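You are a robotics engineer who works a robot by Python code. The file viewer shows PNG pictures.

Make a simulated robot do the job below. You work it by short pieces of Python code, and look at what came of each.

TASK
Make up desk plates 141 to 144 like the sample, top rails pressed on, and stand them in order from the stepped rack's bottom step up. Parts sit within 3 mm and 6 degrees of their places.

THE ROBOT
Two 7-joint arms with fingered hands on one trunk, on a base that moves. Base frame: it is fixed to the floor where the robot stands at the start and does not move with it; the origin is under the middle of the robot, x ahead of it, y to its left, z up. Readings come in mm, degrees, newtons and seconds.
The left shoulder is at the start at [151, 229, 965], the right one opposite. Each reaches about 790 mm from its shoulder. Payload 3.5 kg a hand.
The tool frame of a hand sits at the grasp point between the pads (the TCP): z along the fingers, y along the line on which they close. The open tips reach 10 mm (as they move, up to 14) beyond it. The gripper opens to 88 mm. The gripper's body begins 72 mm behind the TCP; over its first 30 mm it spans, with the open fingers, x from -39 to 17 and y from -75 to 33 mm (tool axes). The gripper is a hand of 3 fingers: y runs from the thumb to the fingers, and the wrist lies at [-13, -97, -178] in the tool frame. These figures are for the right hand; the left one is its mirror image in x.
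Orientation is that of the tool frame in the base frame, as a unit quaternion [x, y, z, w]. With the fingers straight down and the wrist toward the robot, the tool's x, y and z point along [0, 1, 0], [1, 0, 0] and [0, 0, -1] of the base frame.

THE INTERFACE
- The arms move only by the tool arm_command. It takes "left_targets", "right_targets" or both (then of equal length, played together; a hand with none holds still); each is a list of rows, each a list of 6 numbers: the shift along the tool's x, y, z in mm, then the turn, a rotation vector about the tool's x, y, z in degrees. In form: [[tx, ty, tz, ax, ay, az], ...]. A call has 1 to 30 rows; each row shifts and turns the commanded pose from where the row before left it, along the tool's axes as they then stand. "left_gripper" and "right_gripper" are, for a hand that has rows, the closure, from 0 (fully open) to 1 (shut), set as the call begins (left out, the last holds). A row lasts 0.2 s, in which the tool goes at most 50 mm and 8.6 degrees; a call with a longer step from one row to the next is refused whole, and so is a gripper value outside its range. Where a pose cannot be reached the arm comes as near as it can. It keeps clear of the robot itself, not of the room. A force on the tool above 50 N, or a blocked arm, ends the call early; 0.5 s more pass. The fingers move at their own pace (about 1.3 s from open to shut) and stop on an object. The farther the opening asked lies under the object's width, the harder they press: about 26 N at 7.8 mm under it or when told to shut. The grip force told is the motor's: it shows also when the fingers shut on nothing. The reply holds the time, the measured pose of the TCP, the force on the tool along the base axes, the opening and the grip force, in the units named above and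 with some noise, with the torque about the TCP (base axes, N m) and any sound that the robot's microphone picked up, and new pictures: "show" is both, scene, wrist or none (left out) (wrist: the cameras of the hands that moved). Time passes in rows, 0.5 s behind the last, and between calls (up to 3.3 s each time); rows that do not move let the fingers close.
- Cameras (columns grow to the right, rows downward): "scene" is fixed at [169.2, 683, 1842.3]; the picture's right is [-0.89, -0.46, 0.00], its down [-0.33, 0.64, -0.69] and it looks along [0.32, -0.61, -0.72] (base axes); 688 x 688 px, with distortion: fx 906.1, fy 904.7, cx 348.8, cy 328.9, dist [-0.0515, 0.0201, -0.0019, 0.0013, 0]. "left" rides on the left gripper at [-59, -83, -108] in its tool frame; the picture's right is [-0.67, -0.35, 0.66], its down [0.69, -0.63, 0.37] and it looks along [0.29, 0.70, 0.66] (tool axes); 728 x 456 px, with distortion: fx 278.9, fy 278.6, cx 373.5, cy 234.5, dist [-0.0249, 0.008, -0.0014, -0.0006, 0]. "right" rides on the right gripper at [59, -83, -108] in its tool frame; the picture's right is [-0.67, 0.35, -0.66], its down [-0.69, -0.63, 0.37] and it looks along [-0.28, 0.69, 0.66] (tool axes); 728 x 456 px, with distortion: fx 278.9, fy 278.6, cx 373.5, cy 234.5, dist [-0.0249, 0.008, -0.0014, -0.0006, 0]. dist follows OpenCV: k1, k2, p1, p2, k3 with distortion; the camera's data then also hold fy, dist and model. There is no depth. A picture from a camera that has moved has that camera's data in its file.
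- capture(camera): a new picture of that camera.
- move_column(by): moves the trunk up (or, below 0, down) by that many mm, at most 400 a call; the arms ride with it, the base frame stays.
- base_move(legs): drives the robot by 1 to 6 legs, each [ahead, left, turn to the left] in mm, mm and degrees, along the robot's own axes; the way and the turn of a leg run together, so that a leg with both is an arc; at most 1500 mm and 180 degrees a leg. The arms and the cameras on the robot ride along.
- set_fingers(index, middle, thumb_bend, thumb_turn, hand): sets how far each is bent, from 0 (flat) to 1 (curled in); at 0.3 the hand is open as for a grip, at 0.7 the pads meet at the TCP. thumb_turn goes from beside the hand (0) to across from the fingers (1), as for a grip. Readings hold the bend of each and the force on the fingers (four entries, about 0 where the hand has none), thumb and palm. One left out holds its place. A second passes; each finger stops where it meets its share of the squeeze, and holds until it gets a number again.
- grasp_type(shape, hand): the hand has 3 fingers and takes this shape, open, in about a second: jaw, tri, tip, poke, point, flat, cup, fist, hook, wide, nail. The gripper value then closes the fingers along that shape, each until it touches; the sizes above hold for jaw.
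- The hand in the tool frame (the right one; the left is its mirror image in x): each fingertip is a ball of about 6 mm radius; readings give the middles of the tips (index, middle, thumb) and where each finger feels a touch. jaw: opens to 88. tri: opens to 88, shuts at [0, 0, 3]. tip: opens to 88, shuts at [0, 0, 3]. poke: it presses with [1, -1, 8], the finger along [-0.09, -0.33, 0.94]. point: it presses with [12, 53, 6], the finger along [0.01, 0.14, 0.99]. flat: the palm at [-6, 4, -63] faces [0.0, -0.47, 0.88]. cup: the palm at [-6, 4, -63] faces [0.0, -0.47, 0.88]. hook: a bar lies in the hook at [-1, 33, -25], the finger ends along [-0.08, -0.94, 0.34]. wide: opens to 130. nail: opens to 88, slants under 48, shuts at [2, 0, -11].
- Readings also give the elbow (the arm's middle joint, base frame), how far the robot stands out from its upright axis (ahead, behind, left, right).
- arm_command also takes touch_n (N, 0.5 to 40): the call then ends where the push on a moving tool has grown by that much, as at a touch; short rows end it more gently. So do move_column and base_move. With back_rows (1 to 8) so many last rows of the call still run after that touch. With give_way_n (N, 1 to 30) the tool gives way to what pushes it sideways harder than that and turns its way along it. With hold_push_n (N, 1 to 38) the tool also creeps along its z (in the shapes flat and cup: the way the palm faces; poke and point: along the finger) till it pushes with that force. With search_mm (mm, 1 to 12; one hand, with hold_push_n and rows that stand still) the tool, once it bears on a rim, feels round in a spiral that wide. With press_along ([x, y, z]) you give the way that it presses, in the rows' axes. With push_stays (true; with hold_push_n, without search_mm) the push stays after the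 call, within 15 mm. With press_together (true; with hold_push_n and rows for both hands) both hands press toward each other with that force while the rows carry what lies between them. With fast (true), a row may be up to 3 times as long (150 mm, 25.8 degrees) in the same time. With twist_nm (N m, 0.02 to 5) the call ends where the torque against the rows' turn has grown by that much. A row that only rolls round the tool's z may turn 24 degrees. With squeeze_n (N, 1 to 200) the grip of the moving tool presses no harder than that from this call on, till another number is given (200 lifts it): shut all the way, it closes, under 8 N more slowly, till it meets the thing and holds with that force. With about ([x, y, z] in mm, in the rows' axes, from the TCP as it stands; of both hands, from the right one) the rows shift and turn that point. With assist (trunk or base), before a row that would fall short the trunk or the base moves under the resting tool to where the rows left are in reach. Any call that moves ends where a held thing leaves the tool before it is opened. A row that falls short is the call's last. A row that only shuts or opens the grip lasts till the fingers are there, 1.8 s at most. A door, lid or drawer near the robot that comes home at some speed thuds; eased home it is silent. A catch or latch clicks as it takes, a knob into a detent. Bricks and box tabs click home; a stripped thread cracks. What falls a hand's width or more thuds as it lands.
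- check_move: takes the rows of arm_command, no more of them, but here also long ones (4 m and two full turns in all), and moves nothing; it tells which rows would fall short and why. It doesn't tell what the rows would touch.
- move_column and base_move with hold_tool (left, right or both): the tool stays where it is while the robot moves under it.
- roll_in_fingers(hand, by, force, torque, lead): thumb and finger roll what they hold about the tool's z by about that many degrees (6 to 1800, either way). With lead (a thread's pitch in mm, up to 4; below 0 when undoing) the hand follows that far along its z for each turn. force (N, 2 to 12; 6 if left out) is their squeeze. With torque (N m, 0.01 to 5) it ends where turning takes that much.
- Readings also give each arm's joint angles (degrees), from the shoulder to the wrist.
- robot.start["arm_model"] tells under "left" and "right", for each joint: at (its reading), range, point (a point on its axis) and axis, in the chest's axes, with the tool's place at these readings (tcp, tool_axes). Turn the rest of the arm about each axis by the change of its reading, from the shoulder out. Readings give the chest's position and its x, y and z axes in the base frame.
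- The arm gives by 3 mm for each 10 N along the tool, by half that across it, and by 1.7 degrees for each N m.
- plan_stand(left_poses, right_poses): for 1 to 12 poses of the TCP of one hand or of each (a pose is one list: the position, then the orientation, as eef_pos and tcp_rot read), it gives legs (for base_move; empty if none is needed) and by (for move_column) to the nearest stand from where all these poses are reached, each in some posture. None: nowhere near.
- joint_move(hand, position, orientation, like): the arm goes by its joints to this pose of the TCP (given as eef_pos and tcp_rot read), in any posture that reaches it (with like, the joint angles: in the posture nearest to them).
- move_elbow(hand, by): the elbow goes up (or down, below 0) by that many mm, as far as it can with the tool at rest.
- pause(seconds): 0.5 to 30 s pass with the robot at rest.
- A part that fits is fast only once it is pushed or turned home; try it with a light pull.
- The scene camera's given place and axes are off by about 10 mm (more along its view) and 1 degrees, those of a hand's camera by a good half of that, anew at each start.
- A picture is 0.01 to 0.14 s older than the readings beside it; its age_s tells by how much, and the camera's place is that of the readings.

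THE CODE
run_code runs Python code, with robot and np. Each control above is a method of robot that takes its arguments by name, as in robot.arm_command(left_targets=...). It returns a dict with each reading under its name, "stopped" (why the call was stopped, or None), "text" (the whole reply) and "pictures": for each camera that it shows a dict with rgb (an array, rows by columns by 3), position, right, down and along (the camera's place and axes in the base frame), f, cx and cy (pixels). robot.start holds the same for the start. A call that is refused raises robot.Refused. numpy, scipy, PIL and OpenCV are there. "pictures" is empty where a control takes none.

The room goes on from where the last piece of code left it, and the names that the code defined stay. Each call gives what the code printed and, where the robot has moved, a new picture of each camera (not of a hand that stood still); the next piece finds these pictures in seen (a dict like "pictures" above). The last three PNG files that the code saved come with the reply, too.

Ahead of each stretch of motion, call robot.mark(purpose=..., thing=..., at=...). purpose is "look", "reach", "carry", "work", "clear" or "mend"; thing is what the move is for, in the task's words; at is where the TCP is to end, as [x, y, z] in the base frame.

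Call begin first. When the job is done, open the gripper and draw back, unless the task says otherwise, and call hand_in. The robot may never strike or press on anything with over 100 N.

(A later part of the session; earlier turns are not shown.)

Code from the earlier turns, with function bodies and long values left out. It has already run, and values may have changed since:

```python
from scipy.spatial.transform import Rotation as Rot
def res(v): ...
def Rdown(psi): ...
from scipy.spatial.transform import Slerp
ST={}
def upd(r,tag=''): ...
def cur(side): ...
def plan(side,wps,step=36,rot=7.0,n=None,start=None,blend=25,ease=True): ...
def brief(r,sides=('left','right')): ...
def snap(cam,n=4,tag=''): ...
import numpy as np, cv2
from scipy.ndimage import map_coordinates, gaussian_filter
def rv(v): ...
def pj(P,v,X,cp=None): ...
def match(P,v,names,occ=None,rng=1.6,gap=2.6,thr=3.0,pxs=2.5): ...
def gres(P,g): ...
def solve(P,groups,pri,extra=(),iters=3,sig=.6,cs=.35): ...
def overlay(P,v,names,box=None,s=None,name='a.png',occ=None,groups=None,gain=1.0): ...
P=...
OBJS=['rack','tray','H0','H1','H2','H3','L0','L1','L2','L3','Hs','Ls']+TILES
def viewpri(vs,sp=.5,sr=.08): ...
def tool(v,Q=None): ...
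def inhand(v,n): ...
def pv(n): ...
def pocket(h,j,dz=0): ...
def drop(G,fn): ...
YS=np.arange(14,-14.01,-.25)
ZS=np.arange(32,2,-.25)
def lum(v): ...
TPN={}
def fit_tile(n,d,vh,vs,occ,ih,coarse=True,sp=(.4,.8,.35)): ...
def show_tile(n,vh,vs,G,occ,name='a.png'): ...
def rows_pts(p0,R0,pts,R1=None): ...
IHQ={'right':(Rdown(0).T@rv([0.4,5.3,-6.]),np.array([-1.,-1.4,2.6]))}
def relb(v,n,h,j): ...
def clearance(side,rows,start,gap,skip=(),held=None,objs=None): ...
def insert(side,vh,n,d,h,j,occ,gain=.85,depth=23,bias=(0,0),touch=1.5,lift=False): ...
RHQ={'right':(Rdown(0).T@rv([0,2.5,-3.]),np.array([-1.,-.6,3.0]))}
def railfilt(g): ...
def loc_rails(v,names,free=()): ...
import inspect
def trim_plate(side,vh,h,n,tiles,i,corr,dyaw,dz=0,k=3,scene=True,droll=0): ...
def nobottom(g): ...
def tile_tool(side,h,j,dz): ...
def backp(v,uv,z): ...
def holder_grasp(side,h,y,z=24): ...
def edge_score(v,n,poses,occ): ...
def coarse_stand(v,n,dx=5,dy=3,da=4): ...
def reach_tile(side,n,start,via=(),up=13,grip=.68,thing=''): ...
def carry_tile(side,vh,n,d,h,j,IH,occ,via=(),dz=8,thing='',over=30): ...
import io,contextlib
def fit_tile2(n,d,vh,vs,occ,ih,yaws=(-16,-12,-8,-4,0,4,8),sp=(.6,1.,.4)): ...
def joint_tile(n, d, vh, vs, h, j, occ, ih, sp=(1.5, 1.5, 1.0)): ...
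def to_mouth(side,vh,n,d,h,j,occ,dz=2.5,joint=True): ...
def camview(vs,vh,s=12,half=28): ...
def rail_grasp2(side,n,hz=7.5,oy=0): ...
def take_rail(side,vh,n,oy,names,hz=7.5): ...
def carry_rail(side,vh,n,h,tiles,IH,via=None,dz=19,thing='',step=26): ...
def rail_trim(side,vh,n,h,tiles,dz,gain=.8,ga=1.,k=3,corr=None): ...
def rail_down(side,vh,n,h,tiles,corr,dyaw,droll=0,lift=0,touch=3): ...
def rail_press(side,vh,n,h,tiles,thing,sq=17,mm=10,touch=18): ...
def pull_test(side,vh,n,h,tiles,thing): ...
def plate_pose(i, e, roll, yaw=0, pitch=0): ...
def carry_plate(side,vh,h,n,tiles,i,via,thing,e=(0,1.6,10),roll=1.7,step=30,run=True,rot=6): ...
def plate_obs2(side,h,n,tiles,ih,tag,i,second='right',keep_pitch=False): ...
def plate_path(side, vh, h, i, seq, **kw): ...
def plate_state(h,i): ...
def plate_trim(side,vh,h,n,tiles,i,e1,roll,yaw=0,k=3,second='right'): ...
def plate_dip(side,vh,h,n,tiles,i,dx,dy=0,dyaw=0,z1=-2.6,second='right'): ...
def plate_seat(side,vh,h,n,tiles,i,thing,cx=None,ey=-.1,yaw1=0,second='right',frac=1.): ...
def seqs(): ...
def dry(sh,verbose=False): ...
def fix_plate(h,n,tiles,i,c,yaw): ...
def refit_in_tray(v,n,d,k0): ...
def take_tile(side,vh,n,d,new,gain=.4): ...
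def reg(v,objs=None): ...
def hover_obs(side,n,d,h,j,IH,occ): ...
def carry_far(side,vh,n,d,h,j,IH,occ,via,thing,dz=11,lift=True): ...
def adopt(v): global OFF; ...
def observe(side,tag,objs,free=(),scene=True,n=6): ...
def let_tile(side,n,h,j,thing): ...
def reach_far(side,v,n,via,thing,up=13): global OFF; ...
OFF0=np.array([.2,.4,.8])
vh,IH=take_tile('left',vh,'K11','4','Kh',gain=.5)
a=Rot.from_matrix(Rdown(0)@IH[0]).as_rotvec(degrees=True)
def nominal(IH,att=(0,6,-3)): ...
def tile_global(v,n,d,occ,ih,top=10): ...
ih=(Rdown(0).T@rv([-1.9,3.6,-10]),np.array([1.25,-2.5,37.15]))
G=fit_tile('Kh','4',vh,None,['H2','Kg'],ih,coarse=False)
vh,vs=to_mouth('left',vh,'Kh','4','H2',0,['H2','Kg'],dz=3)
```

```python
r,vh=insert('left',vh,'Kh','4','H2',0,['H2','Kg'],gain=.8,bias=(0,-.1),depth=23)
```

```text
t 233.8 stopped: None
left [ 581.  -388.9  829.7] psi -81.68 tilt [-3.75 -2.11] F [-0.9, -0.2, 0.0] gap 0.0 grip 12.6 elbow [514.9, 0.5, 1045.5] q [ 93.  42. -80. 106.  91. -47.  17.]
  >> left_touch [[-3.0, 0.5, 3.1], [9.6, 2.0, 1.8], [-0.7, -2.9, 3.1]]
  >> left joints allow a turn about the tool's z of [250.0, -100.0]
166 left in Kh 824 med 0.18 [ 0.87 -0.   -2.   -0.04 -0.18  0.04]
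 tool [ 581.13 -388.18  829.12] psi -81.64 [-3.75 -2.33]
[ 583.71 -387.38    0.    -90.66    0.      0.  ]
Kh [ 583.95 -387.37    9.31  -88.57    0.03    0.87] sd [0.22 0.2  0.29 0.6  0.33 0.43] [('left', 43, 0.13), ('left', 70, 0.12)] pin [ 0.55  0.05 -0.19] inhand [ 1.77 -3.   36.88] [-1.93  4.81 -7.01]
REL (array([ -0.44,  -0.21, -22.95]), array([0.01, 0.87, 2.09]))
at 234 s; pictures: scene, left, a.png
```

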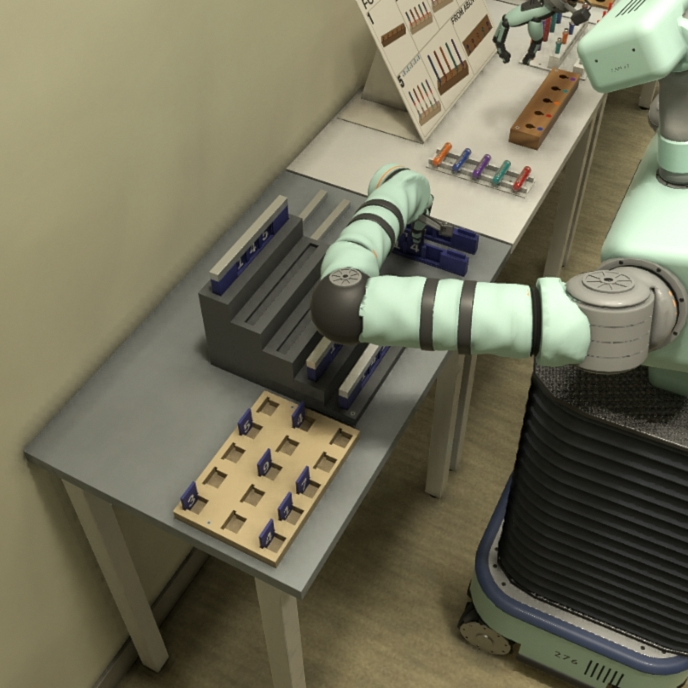

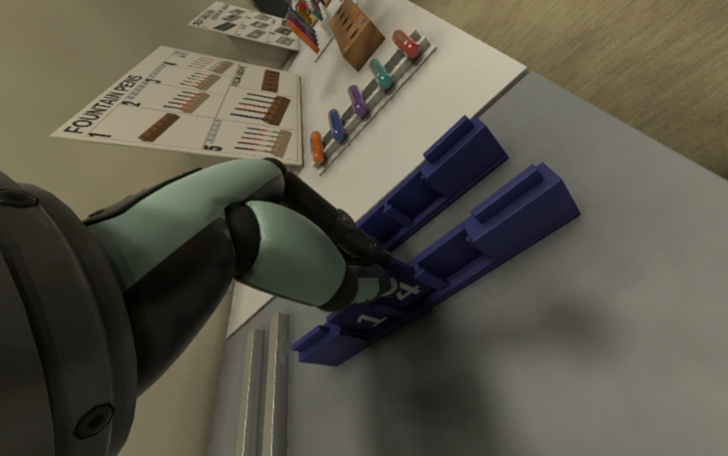

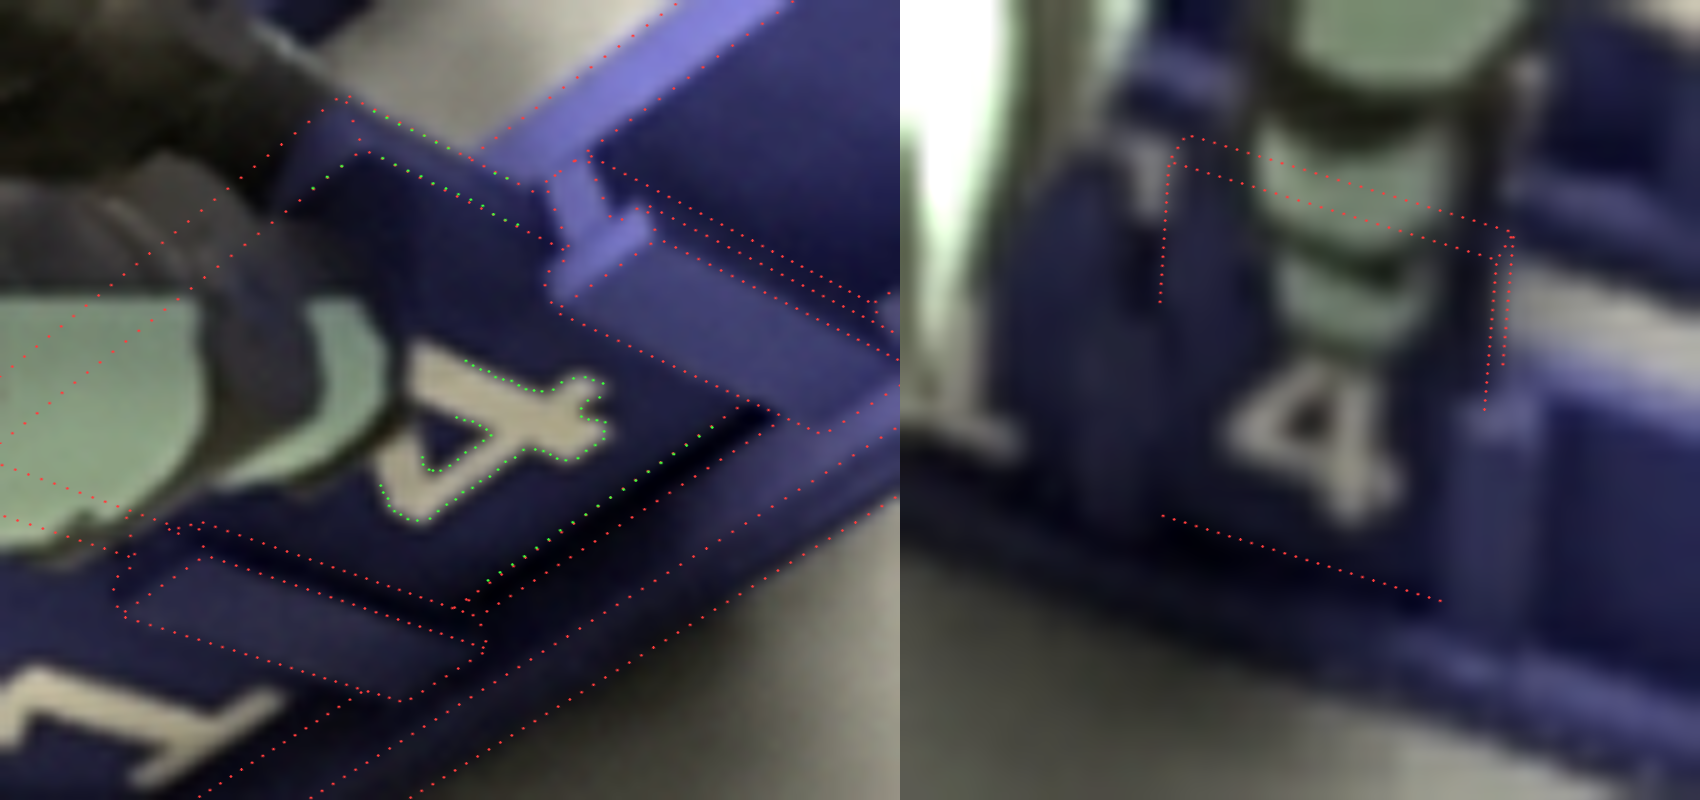

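```python
IHQ['left']=(Rdown(0).T@rv([0,6.3,-4]),np.array([1.5,-1.3,1.8]))
src=inspect.getsource(reach_far).replace("OFF=np.array([-1.2,-1.4,.4])","OFF=OFF0.copy()"); exec(src)
v=let_tile('left','Kh','H2',0,"tile '4' in plate 143")
vh=reach_far('left',v,'K24',[((585,-265,932),.2,60),((600,0,932),.72,70)],"tile '3' for plate 143")
```

```text
t 235.2 stopped: None
left [ 581.1 -389.1  829.9] psi -81.68 tilt [-3.75 -2.11] F [-0.3, 0.1, 0.4] gap 27.1 grip 0.1 elbow [514.9, 0.5, 1045.5] q [ 93.  42. -80. 106.  91. -47.  17.]
  >> left_mean force [-0.07, 0.2, 0.08]
  >> right_mean force [0.13, -0.05, -0.02]
  >> left joints allow a turn about the tool's z of [250.0, -100.0]
168 left released Kh 830 med 0.15 [-0.04 -0.63  0.38  0.19 -0.17  0.08]
 tool [ 581.21 -388.57  829.32] psi -81.60 [-3.53 -2.34]
[ 583.66 -387.38    0.    -90.64    0.      0.  ]
clear []
t 239.9 stopped: None
left [654.2 197.1 834.9] psi 2.69 tilt [ 0.14 -6.16] F [0.0, -0.9, -0.1] gap 28.3 grip 0.1 elbow [283.7, 201.5, 1134.1] q [ 74. 105. -87.  96.  92. -22.  28.]
  >> left joints allow a turn about the tool's z of [0.0, 0.0]
18
169 left pre K24 634 med 0.25 [-0.06 -0.07 -1.1   0.02 -0.26 -0.08]
 tool [655.19 196.23 834.27] psi 2.55 [ 0.1 -6.4]
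169 left pre K24 548 med 0.19 [ 0.03 -0.11 -0.96  0.04 -0.19 -0.06]
 tool [655.15 196.26 834.32] psi 2.56 [ 0.12 -6.34]
K24 [653.56 197.98   5.    -1.13   0.    -0.16] err [ 0.44 -0.27 11.48]
at 240 s; pictures: scene, left, b.png, a.png
```

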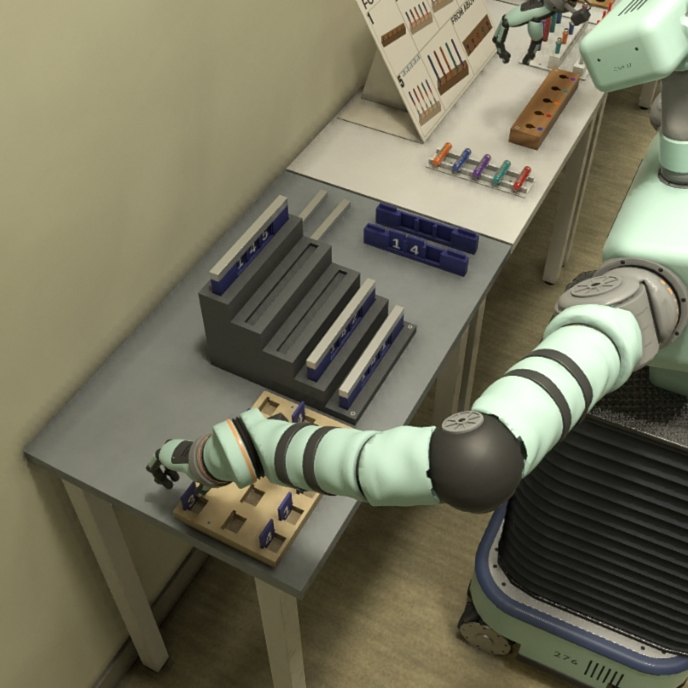

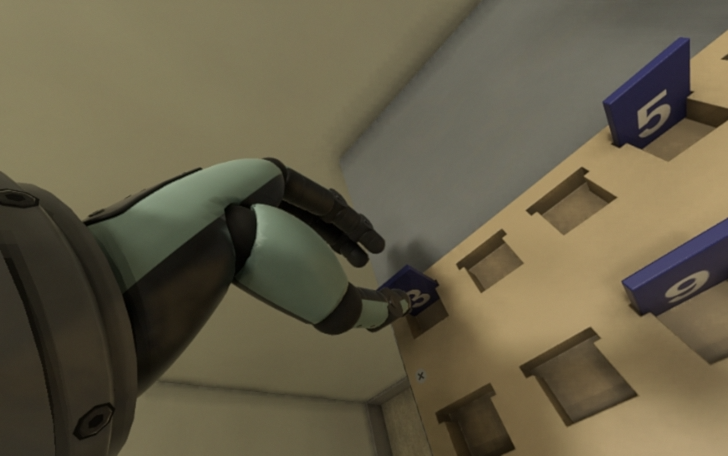

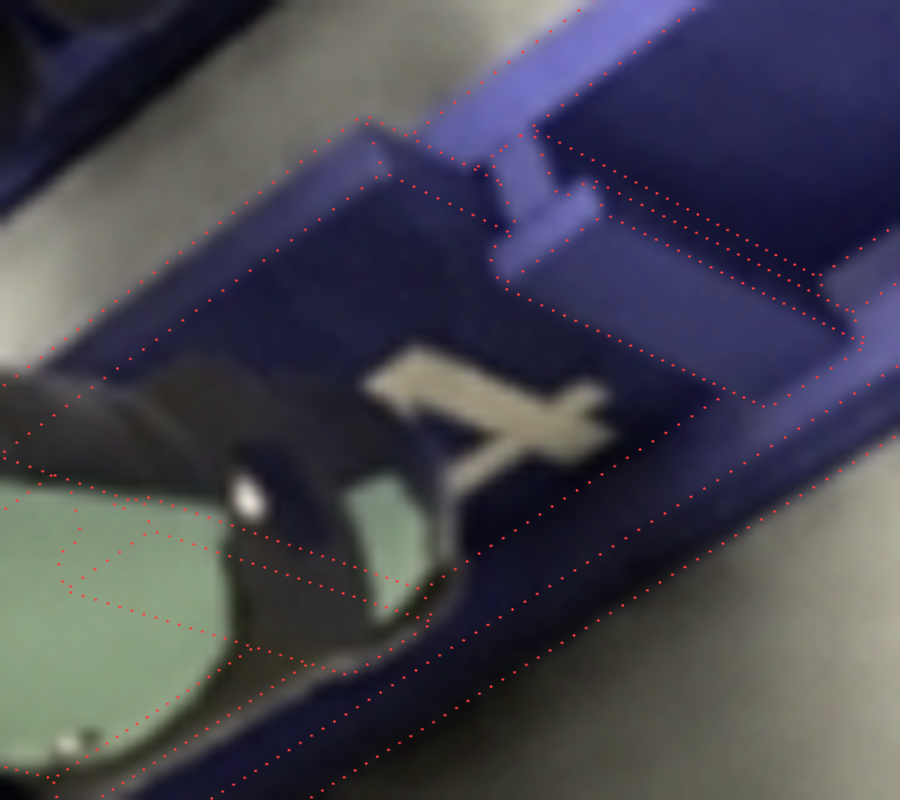

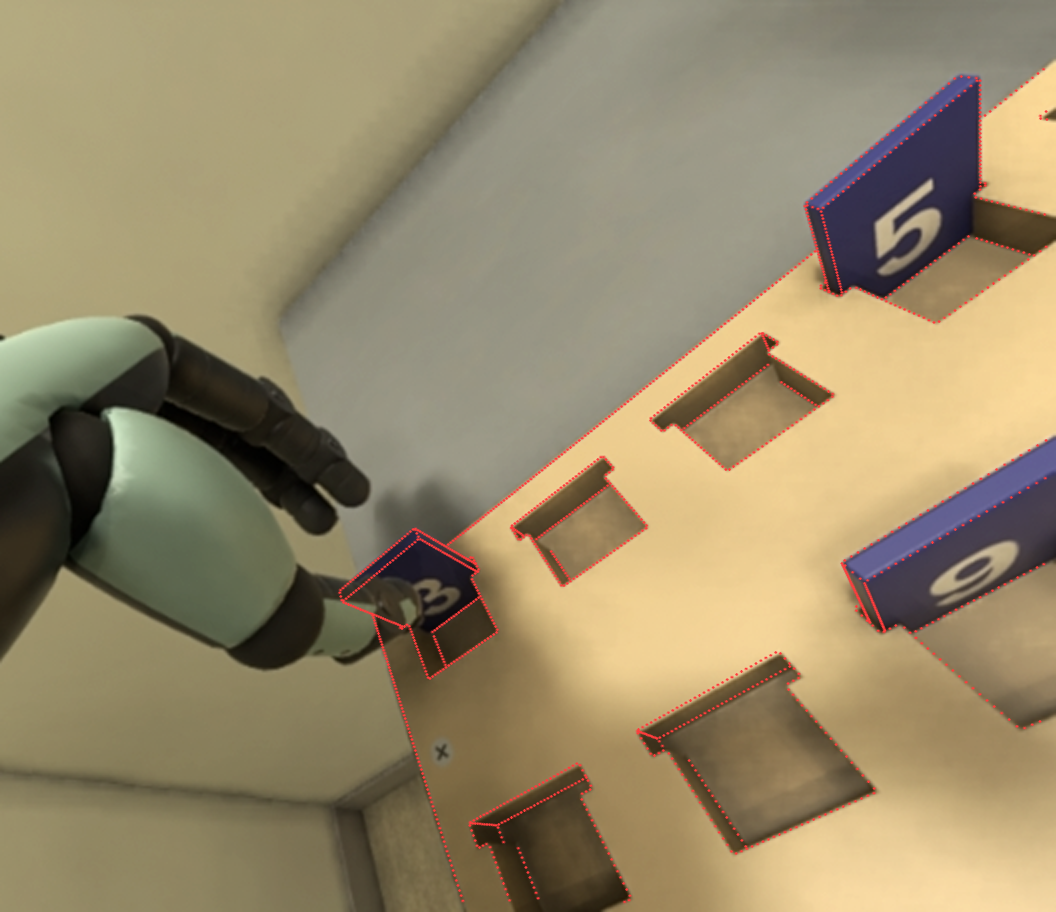

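```python
vh,IH=take_tile('left',vh,'K24','3','Ki',gain=.3)
a=Rot.from_matrix(Rdown(0)@IH[0]).as_rotvec(degrees=True); assert abs(a[2]+4)<4 and abs(a[1]-6)<6 and ST['left_finger_gap']<3.5
OFF=OFF0.copy()
vh,vs=carry_far('left',vh,'Ki','3','H2',-1,nominal(IH,(0,6,-5)),['H2','Kg','Kh'],[((600,10,945),.25,70),((570,-275,940),.8,60)],"tile '3' into plate 143's third pocket",dz=12); adopt(vh)
```

```text
t 240.6 stopped: None
left [655.1 197.9 821.8] psi 2.61 tilt [-0.02 -6.16] F [0.4, 1.0, -0.6] gap 28.3 grip 0.0 elbow [287.6, 201.8, 1131.7] q [ 73. 104. -88.  96.  90. -20.  29.]
  >> left joints allow a turn about the tool's z of [0.0, 0.0]
t 242.7 stopped: None
left [654.9 197.7 821.6] psi 2.61 tilt [-0.02 -6.16] F [-0.7, -0.3, 0.4] gap 1.2 grip 12.2 elbow [287.6, 201.8, 1131.7] q [ 73. 104. -88.  96.  90. -20.  29.]
  >> left_mean force [0.01, -0.04, 0.15]
  >> left_touch [[-5.4, -1.0, 2.1], [8.9, 0.1, 2.9], [0.1, -3.7, 2.0]]
  >> right_mean force [-0.04, -0.06, 0.15]
  >> left joints allow a turn about the tool's z of [0.0, 0.0]
[[-5.4, 2.9, 3.5], [9.0, 3.7, 2.4], [0.2, -8.1, 2.4]] [5.8, 4.7, 0.0, 0.0, 10.6, 0.1]
170 left grip K24 520 med 0.18 [-0.34 -0.81  0.34  0.05 -0.15 -0.06]
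 tool [654.98 196.77 822.03] psi 2.54 [ 0.05 -6.32]
[(32, -4), (88, -2), (88, 0), (87, 2), (88, 4), (79, 6)]
Ki [654.01 197.95   4.83   0.39  -0.86   0.37] sd [0.14 0.14 0.18 0.51 0.24 0.27] [('left', 67, 0.11), ('left', 65, 0.21)] pin [ 0.57 -1.14 -0.04] inhand [ 1.36 -4.69 34.  ] [-0.74  6.7  -2.09]
clear []
t 247.8 stopped: None
left [ 544.5 -388.3  865.3] psi -85.66 tilt [-6.51 -0.82] F [-0.3, -0.5, -0.3] gap 0.0 grip 11.7 elbow [510.8, 10.7, 1062.6] q [ 93.  45. -77. 114.  95. -48.  17.]
  >> left_touch [[-5.0, -0.4, 3.2], [7.9, -1.5, 3.1], [-0.2, -3.4, 1.3]]
  >> left joints allow a turn about the tool's z of [110.0, -100.0]
[5.9, 4.5, 0.0, 0.0, 10.3, 0.0] 20
171 left hover Ki 700 med 0.14 [ 0.06 -0.59 -0.29  0.21 -0.1   0.04]
 tool [ 545.41 -388.29  865.  ] psi -85.63 [-6.3  -0.93]
[ 583.94 -387.55    0.    -90.72    0.      0.  ] reading [ 544.5 -388.3  865.3]
-4 92.5 [ 1.24 -4.54 33.87] [0.49 6.   5.79]
0 90.7 [ 1.28 -4.51 33.93] [0.53 6.02 5.84]
4 90.7 [ 1.28 -4.51 33.93] [0.53 6.02 5.84]
Ki [ 546.85 -387.41   47.97  -79.78    0.59   -0.4 ] sd [0.2  0.21 0.31 0.38 0.23 0.23] [('left', 75, 0.13), ('left', 66, 0.22)] pin [-0.59 -0.25 -0.18] inhand [ 1.24 -4.54 33.87] [0.49 6.   5.79]
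REL (array([-0.17, -3.52, 15.7 ]), array([ 0.63, -0.34, 10.94]))
at 248 s; pictures: scene, left, a.png
```

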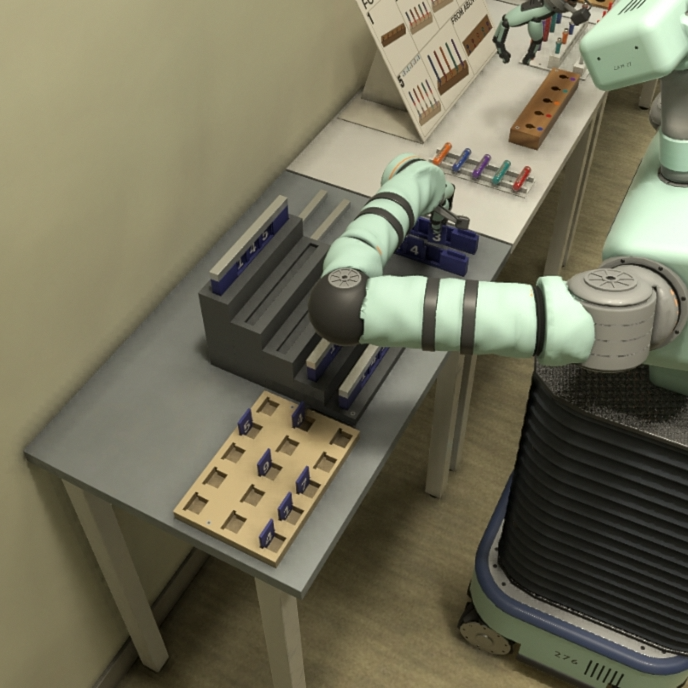

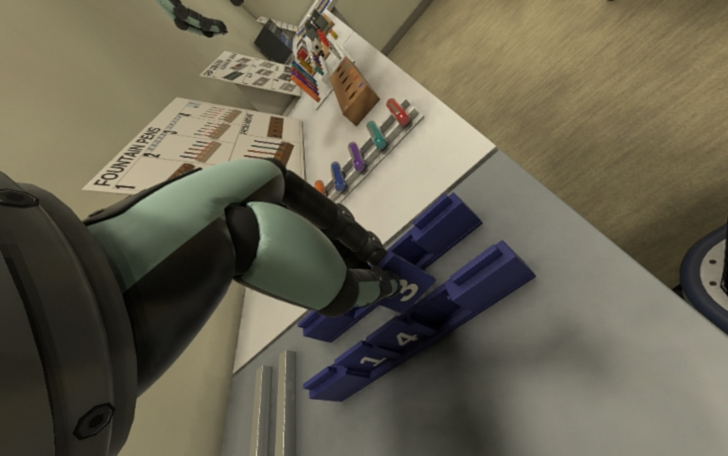

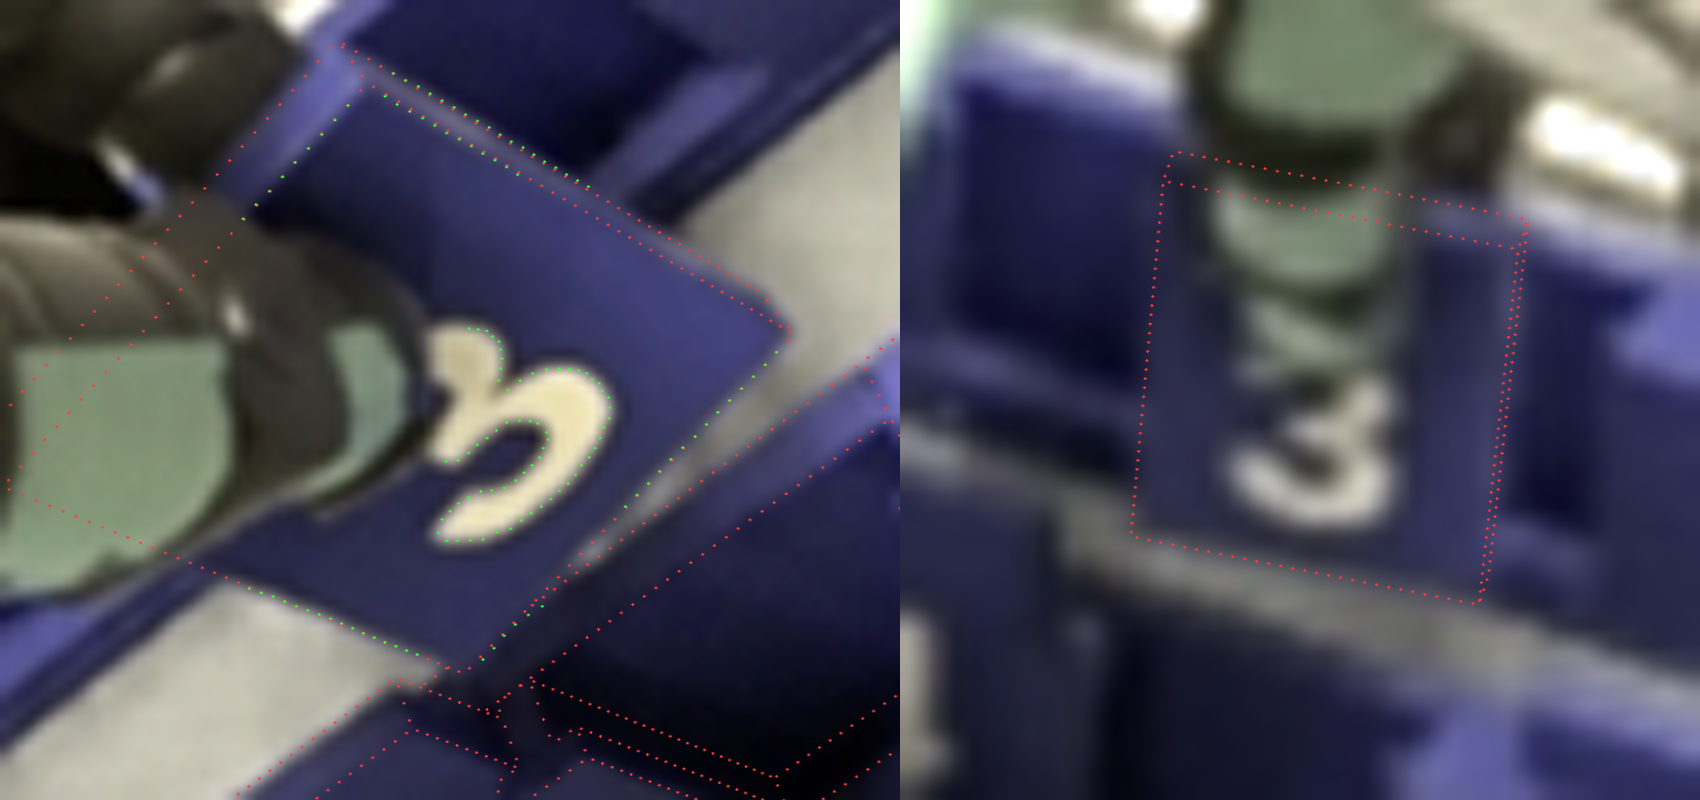

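```python
vh,vs=to_mouth('left',vh,'Ki','3','H2',-1,['H2','Kg','Kh'],dz=3)
```

```text
t 249.2 stopped: None
left [ 550.  -387.9  851.9] psi -96.76 tilt [-5.69  0.91] F [0.3, 0.1, -0.3] gap 0.0 grip 12.0 elbow [509.7, 4.7, 1044.5] q [ 91.  42. -75. 106. 111. -52.  -6.]
  >> left_touch [[-4.3, 0.1, 3.1], [8.5, -1.2, 3.0], [0.3, -4.1, 1.4]]
  >> left joints allow a turn about the tool's z of [90.0, -130.0]
173 left mouth Ki 763 med 0.17 [-0.74  0.09 -0.65  0.16 -0.22  0.14]
 tool [ 550.52 -388.03  852.4 ] psi -96.69 [-5.56  0.69]
[ 583.75 -387.49    0.    -90.67    0.      0.  ] arm err [-0.5   1.49  0.1 ]
Ki [ 552.03 -386.64   35.43  -91.04    0.61    1.  ] sd [0.15 0.21 0.28 0.39 0.25 0.22] [('left', 66, 0.11), ('left', 66, 0.2)] pin [-0.09  0.03 -0.04] inhand [ 1.36 -4.88 33.78] [0.88 6.63 5.62]
REL (array([-1.03,  1.96,  3.16]), array([ 0.62,  1.  , -0.38]))
scene off [0. 0. 0.] [(164, 0.16), (71, 0.12), (66, 0.18), (17, 0.12), (41, 0.23)] pin [-0.17 -0.31 -0.42] sd [0.22 0.34 0.45 0.42 0.26 0.26]
JOINT REL [-0.73  2.09  2.77] [ 0.57  0.83 -0.5 ]
at 249 s; pictures: scene, left, a.png
```

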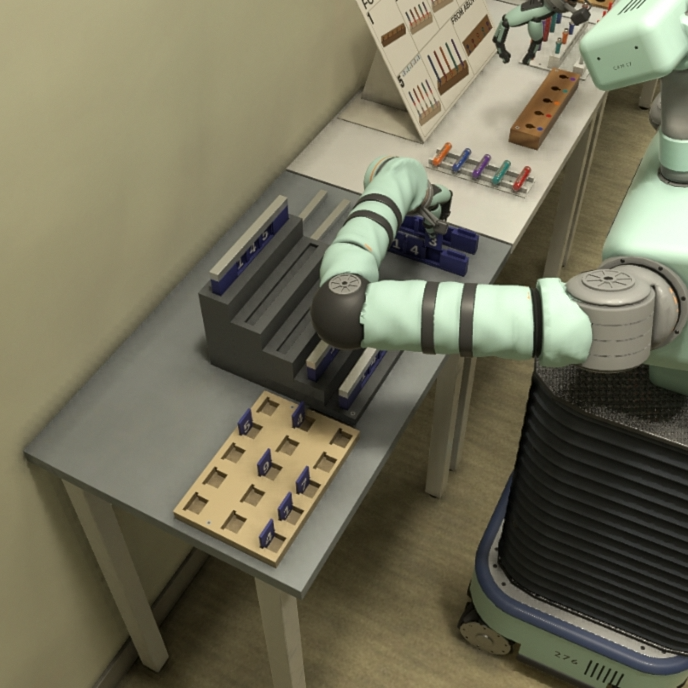

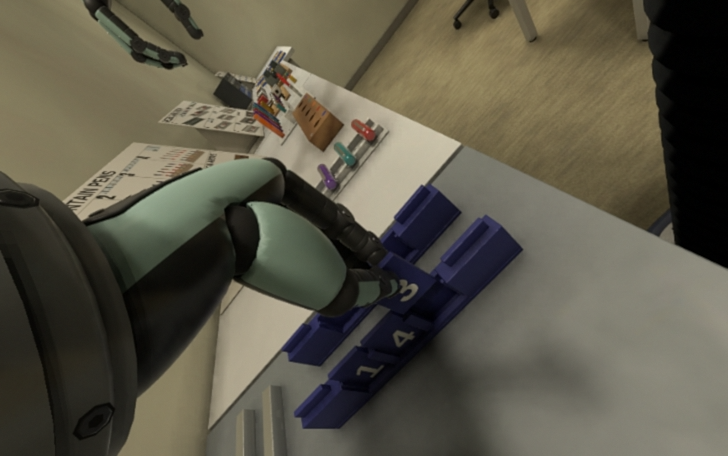

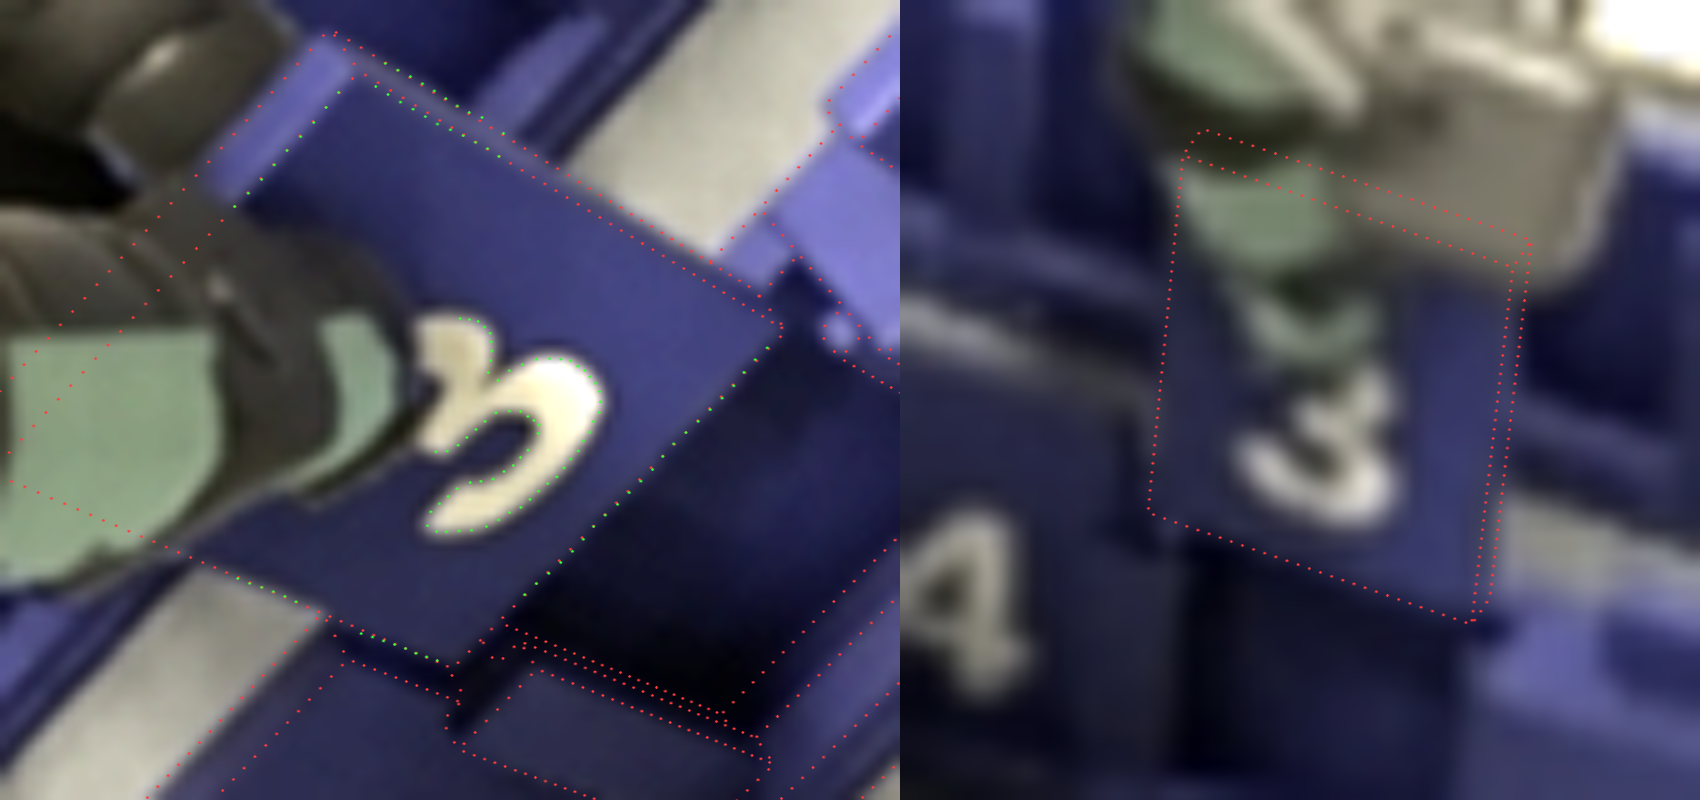

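```python
def tile_trim(side,vh,n,d,h,j,occ,corr,dz=-.9):
    ih=inhand(vh,n); p0,R0=tool(vh); Rh=pocket(h,j)[1]; q=p0+Rh@[corr[0],corr[1],0]
    r=upd(robot.arm_command(**{side+'_targets':rows_pts(p0,R0,[q+[0,0,-.1],q+[0,0,dz]])})); brief(r,[side])
    v,vs=observe(side,'mouth2 '+n,OBJS,free=[h],n=8); print(pv(h),'moved',Rh.T@(tool(v)[0]-p0))
    G=fit_tile(n,d,v,None,occ,ih,coarse=False); print('REL',relb(v,n,h,j)); show_tile(n,v,vs,G,occ)
    keep=pv(n).copy(); joint_tile(n,d,v,vs,h,j,occ,inhand(v,n))
    for k,x in zip(['x','y','z','yaw','rx','ry'],keep): P[n+'.'+k]=x
    return v,vs
vh,vs=tile_trim('left',vh,'Ki','3','H2',-1,['H2','Kg','Kh'],(.45,-1.5))
```

```text
t 249.9 stopped: None
left [ 549.  -387.9  852. ] psi -96.65 tilt [-5.69  0.9 ] F [0.5, -0.1, -0.5] gap 0.0 grip 11.9 elbow [509.7, 4.7, 1044.5] q [ 91.  42. -75. 107. 110. -52.  -5.]
  >> left_touch [[-5.2, 0.5, 3.4], [8.4, -1.0, 2.2], [0.5, -4.9, 3.0]]
  >> left joints allow a turn about the tool's z of [90.0, -130.0]
175 left mouth2 Ki 744 med 0.17 [ 0.3  -0.52 -0.15  0.13 -0.26  0.13]
 tool [ 548.82 -388.69  851.04] psi -96.55 [-5.59  0.61]
[ 583.7  -387.5     0.    -90.65    0.      0.  ] moved [ 0.68 -1.7  -1.36]
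Ki [ 550.27 -387.26   34.13  -90.87    0.53    0.92] sd [0.16 0.21 0.27 0.38 0.26 0.22] [('left', 70, 0.11), ('left', 66, 0.17)] pin [-0.01 -0.07 -0.08] inhand [ 1.27 -4.92 33.71] [0.74 6.57 5.65]
REL (array([-0.41,  0.25,  1.87]), array([ 0.53,  0.92, -0.22]))
scene off [0. 0. 0.] [(158, 0.16), (79, 0.12), (66, 0.2), (16, 0.11), (41, 0.38)] pin [-0.17 -0.31 -0.47] sd [0.22 0.33 0.44 0.42 0.27 0.26]
JOINT REL [-0.13  0.43  1.53] [ 0.57  0.77 -0.52]
at 250 s; pictures: scene, a.png
```

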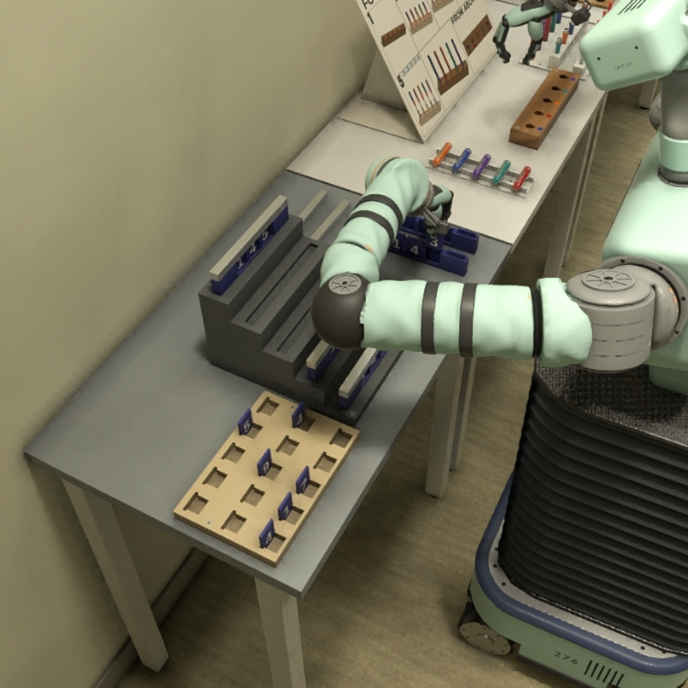

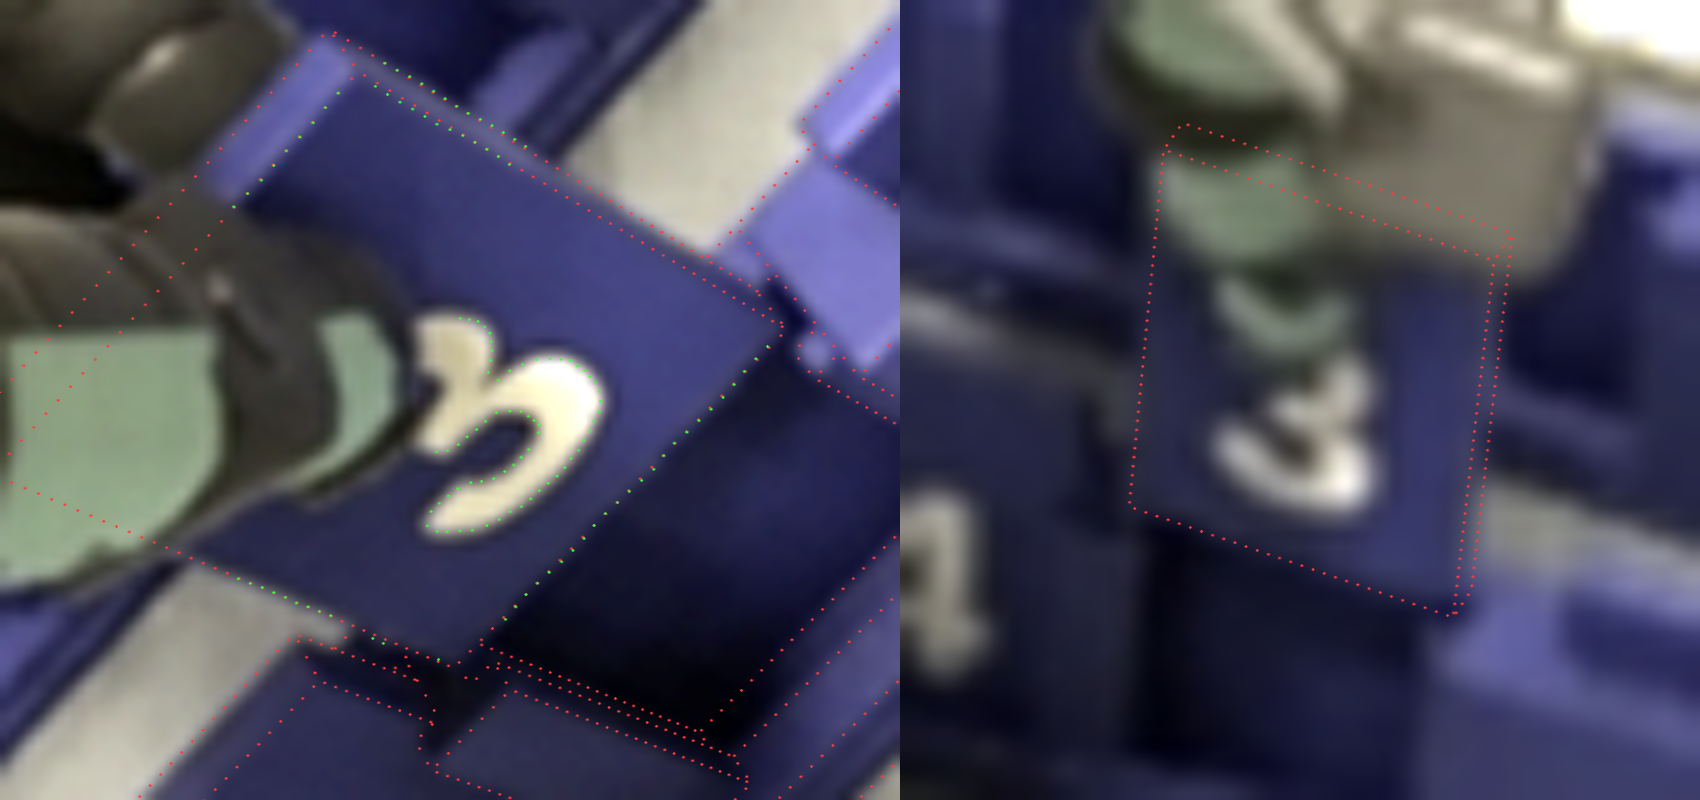

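```python
r,vh=insert('left',vh,'Ki','3','H2',-1,['H2','Kg','Kh'],gain=.6,depth=21)
```

```text
t 252.8 stopped: None
left [ 549.2 -389.5  827.3] psi -96.65 tilt [-5.69  0.9 ] F [0.0, -0.6, -1.2] gap 0.0 grip 12.2 elbow [509.8, 1.5, 1033.3] q [ 89.  41. -77. 106. 108. -50.  -7.]
  >> left_touch [[-5.0, -0.2, 3.5], [7.9, -0.9, 2.5], [-0.1, -3.5, 1.7]]
  >> left joints allow a turn about the tool's z of [110.0, -110.0]
177 left in Ki 728 med 0.20 [ 0.16  1.62 -0.32 -0.13 -0.24  0.11]
 tool [ 548.8  -389.04  826.6 ] psi -96.57 [-5.86  0.71]
[ 583.93 -387.4     0.    -90.73    0.      0.  ]
Ki [ 550.23 -387.64    9.73  -90.53    0.32    0.77] sd [0.19 0.24 0.29 1.   0.38 0.4 ] [('left', 16, 0.06), ('left', 67, 0.25)] pin [ 0.1  -0.07 -0.05] inhand [ 1.28 -5.05 33.65] [0.62 6.69 6.03]
REL (array([  0.11,  -0.02, -22.53]), array([0.31, 0.78, 0.2 ]))
at 253 s; pictures: scene, left, a.png
```

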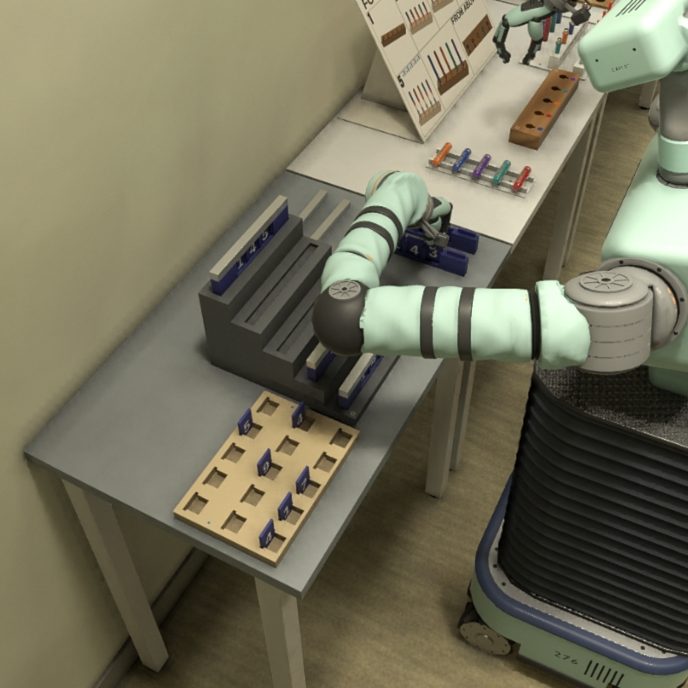

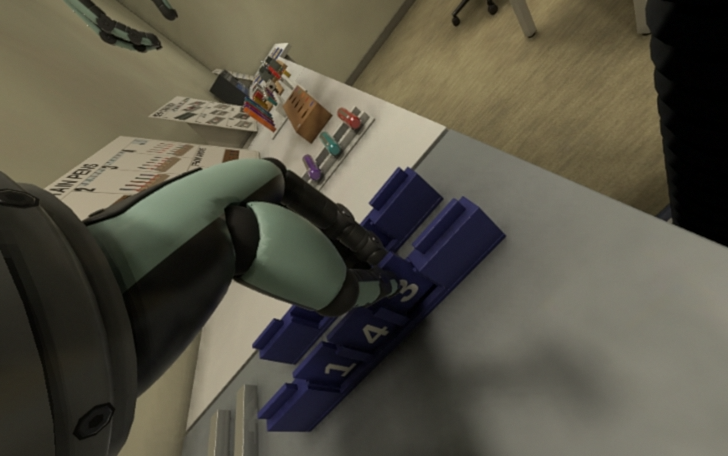

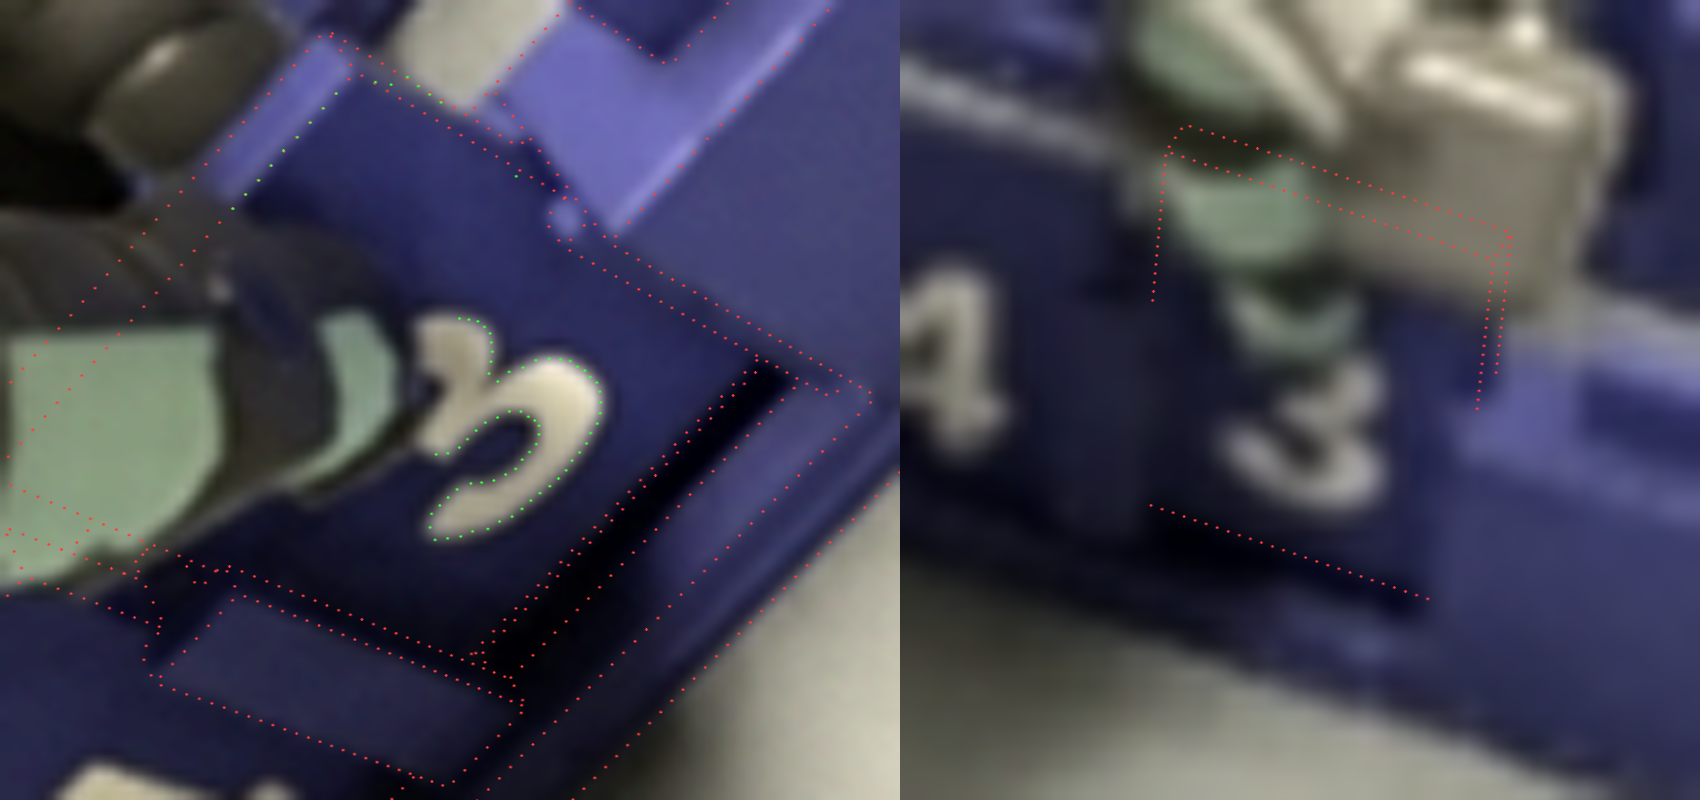

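```python
RHQ['left']=(Rdown(0).T@rv([0,2.5,.3]),np.array([0,-.9,3.]))
def reach_rail(side,v,n,via,thing,oy=-.5,names=('rack','H2','H3')):
    global OFF
    p0,R0=tool(v); pg,Rg=rail_grasp2(side,n,oy=oy); sl=Slerp([0,1],Rot.from_matrix([R0,Rg]))
    wps=[(p0+[0,0,50],R0,22)]+[(np.array(w[0],float),sl(w[1]).as_matrix(),w[2]) for w in via]+[(pg+[0,0,62],Rg,30),(pg+[0,0,18],Rg)]
    rows=plan(side,wps,start=(p0,R0),step=40,rot=7.8); o=clearance(side,rows[1:-2],(p0+R0@np.array(rows[0][:3]),R0@rv(rows[0][3:])),28); assert o[0][0]>8,o[:3]
    clearance(side,rows_pts(pg+[0,0,18],Rg,[pg]),(pg+[0,0,18],Rg),26)
    c=robot.check_move(**{side+'_targets':rows})['text']; assert 'every row is in reach' in c,c
    robot.mark(purpose='reach',thing=thing,at=[float(x) for x in pg])
    r=upd(robot.arm_command(**{side+'_targets':rows,side+'_gripper':.70})); brief(r,[side]); print(len(rows))
    OFF=OFF0.copy(); v=snap(side,6,'pre '+n); reg(v,OBJS); ls=[l for l in('L1','L2') if l in OBJS]
    for rg in(7,5): 
        G=drop(match(P,v,list(names)+ls,rng=rg,gap=rg+.8),railfilt); solve(P,G,viewpri([v],1.2,.1),cs=rg/3)
    G=loc_rails(v,list(names)+ls,free=[n]); adopt(v)
    pg,Rg=rail_grasp2(side,n,oy=oy); print('err',tool(v)[0]-pg,'reading',cur(side)[0]-pg)
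    overlay(P,v,OBJS,occ=OBJS,box=(200,0,728,456),s=2,gain=1.3); return v
v=let_tile('left','Ki','H2',-1,"tile '3' in plate 143"); T3=('Kg','Kh','Ki')
vh=reach_rail('left',v,'L1',[((660,-378,890),.55,50)],'top rail for plate 143')
```

```text
t 254.2 stopped: None
left [ 549.7 -389.5  827.7] psi -96.65 tilt [-5.69  0.9 ] F [0.2, 0.3, -0.1] gap 26.2 grip 0.1 elbow [509.8, 1.5, 1033.3] q [ 89.  41. -77. 106. 108. -50.  -7.]
  >> left_mean force [-0.11, 0.12, 0.22]
  >> right_mean force [0.26, -0.12, -0.06]
  >> left joints allow a turn about the tool's z of [110.0, -110.0]
179 left released Ki 727 med 0.18 [-0.11 -0.71  0.64  0.12 -0.27  0.14]
 tool [ 549.25 -389.3   827.22] psi -96.54 [-5.61  0.66]
[ 583.95 -387.47    0.    -90.72    0.      0.  ]
clear []
clear [(5.7, 'L1', 'hand', 0, 10), (8.9, 'L2', 'hand', 0, 6)]
t 258.0 stopped: None
left [ 753.1 -369.3  810.2] psi -2.92 tilt [-0.06 -2.43] F [0.6, 0.1, -0.9] gap 26.9 grip 0.1 elbow [526.0, -102.1, 1071.8] q [103.  25. -92.  75.  74. -74. 105.]
  >> left joints allow a turn about the tool's z of [100.0, -60.0]
16
180 left pre L1 425 med 0.16 [-1.3   0.25 -1.17  0.02 -0.14 -0.01]
tool [ 751.95 -368.49  810.37] [array([ 752.19, -367.02,    0.  ,   -2.58,    0.  ,    0.  ])]
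err [-0.99 -0.94 16.96] reading [ 0.16 -1.75 16.78]
at 258 s; pictures: scene, left, b.png, a.png
```

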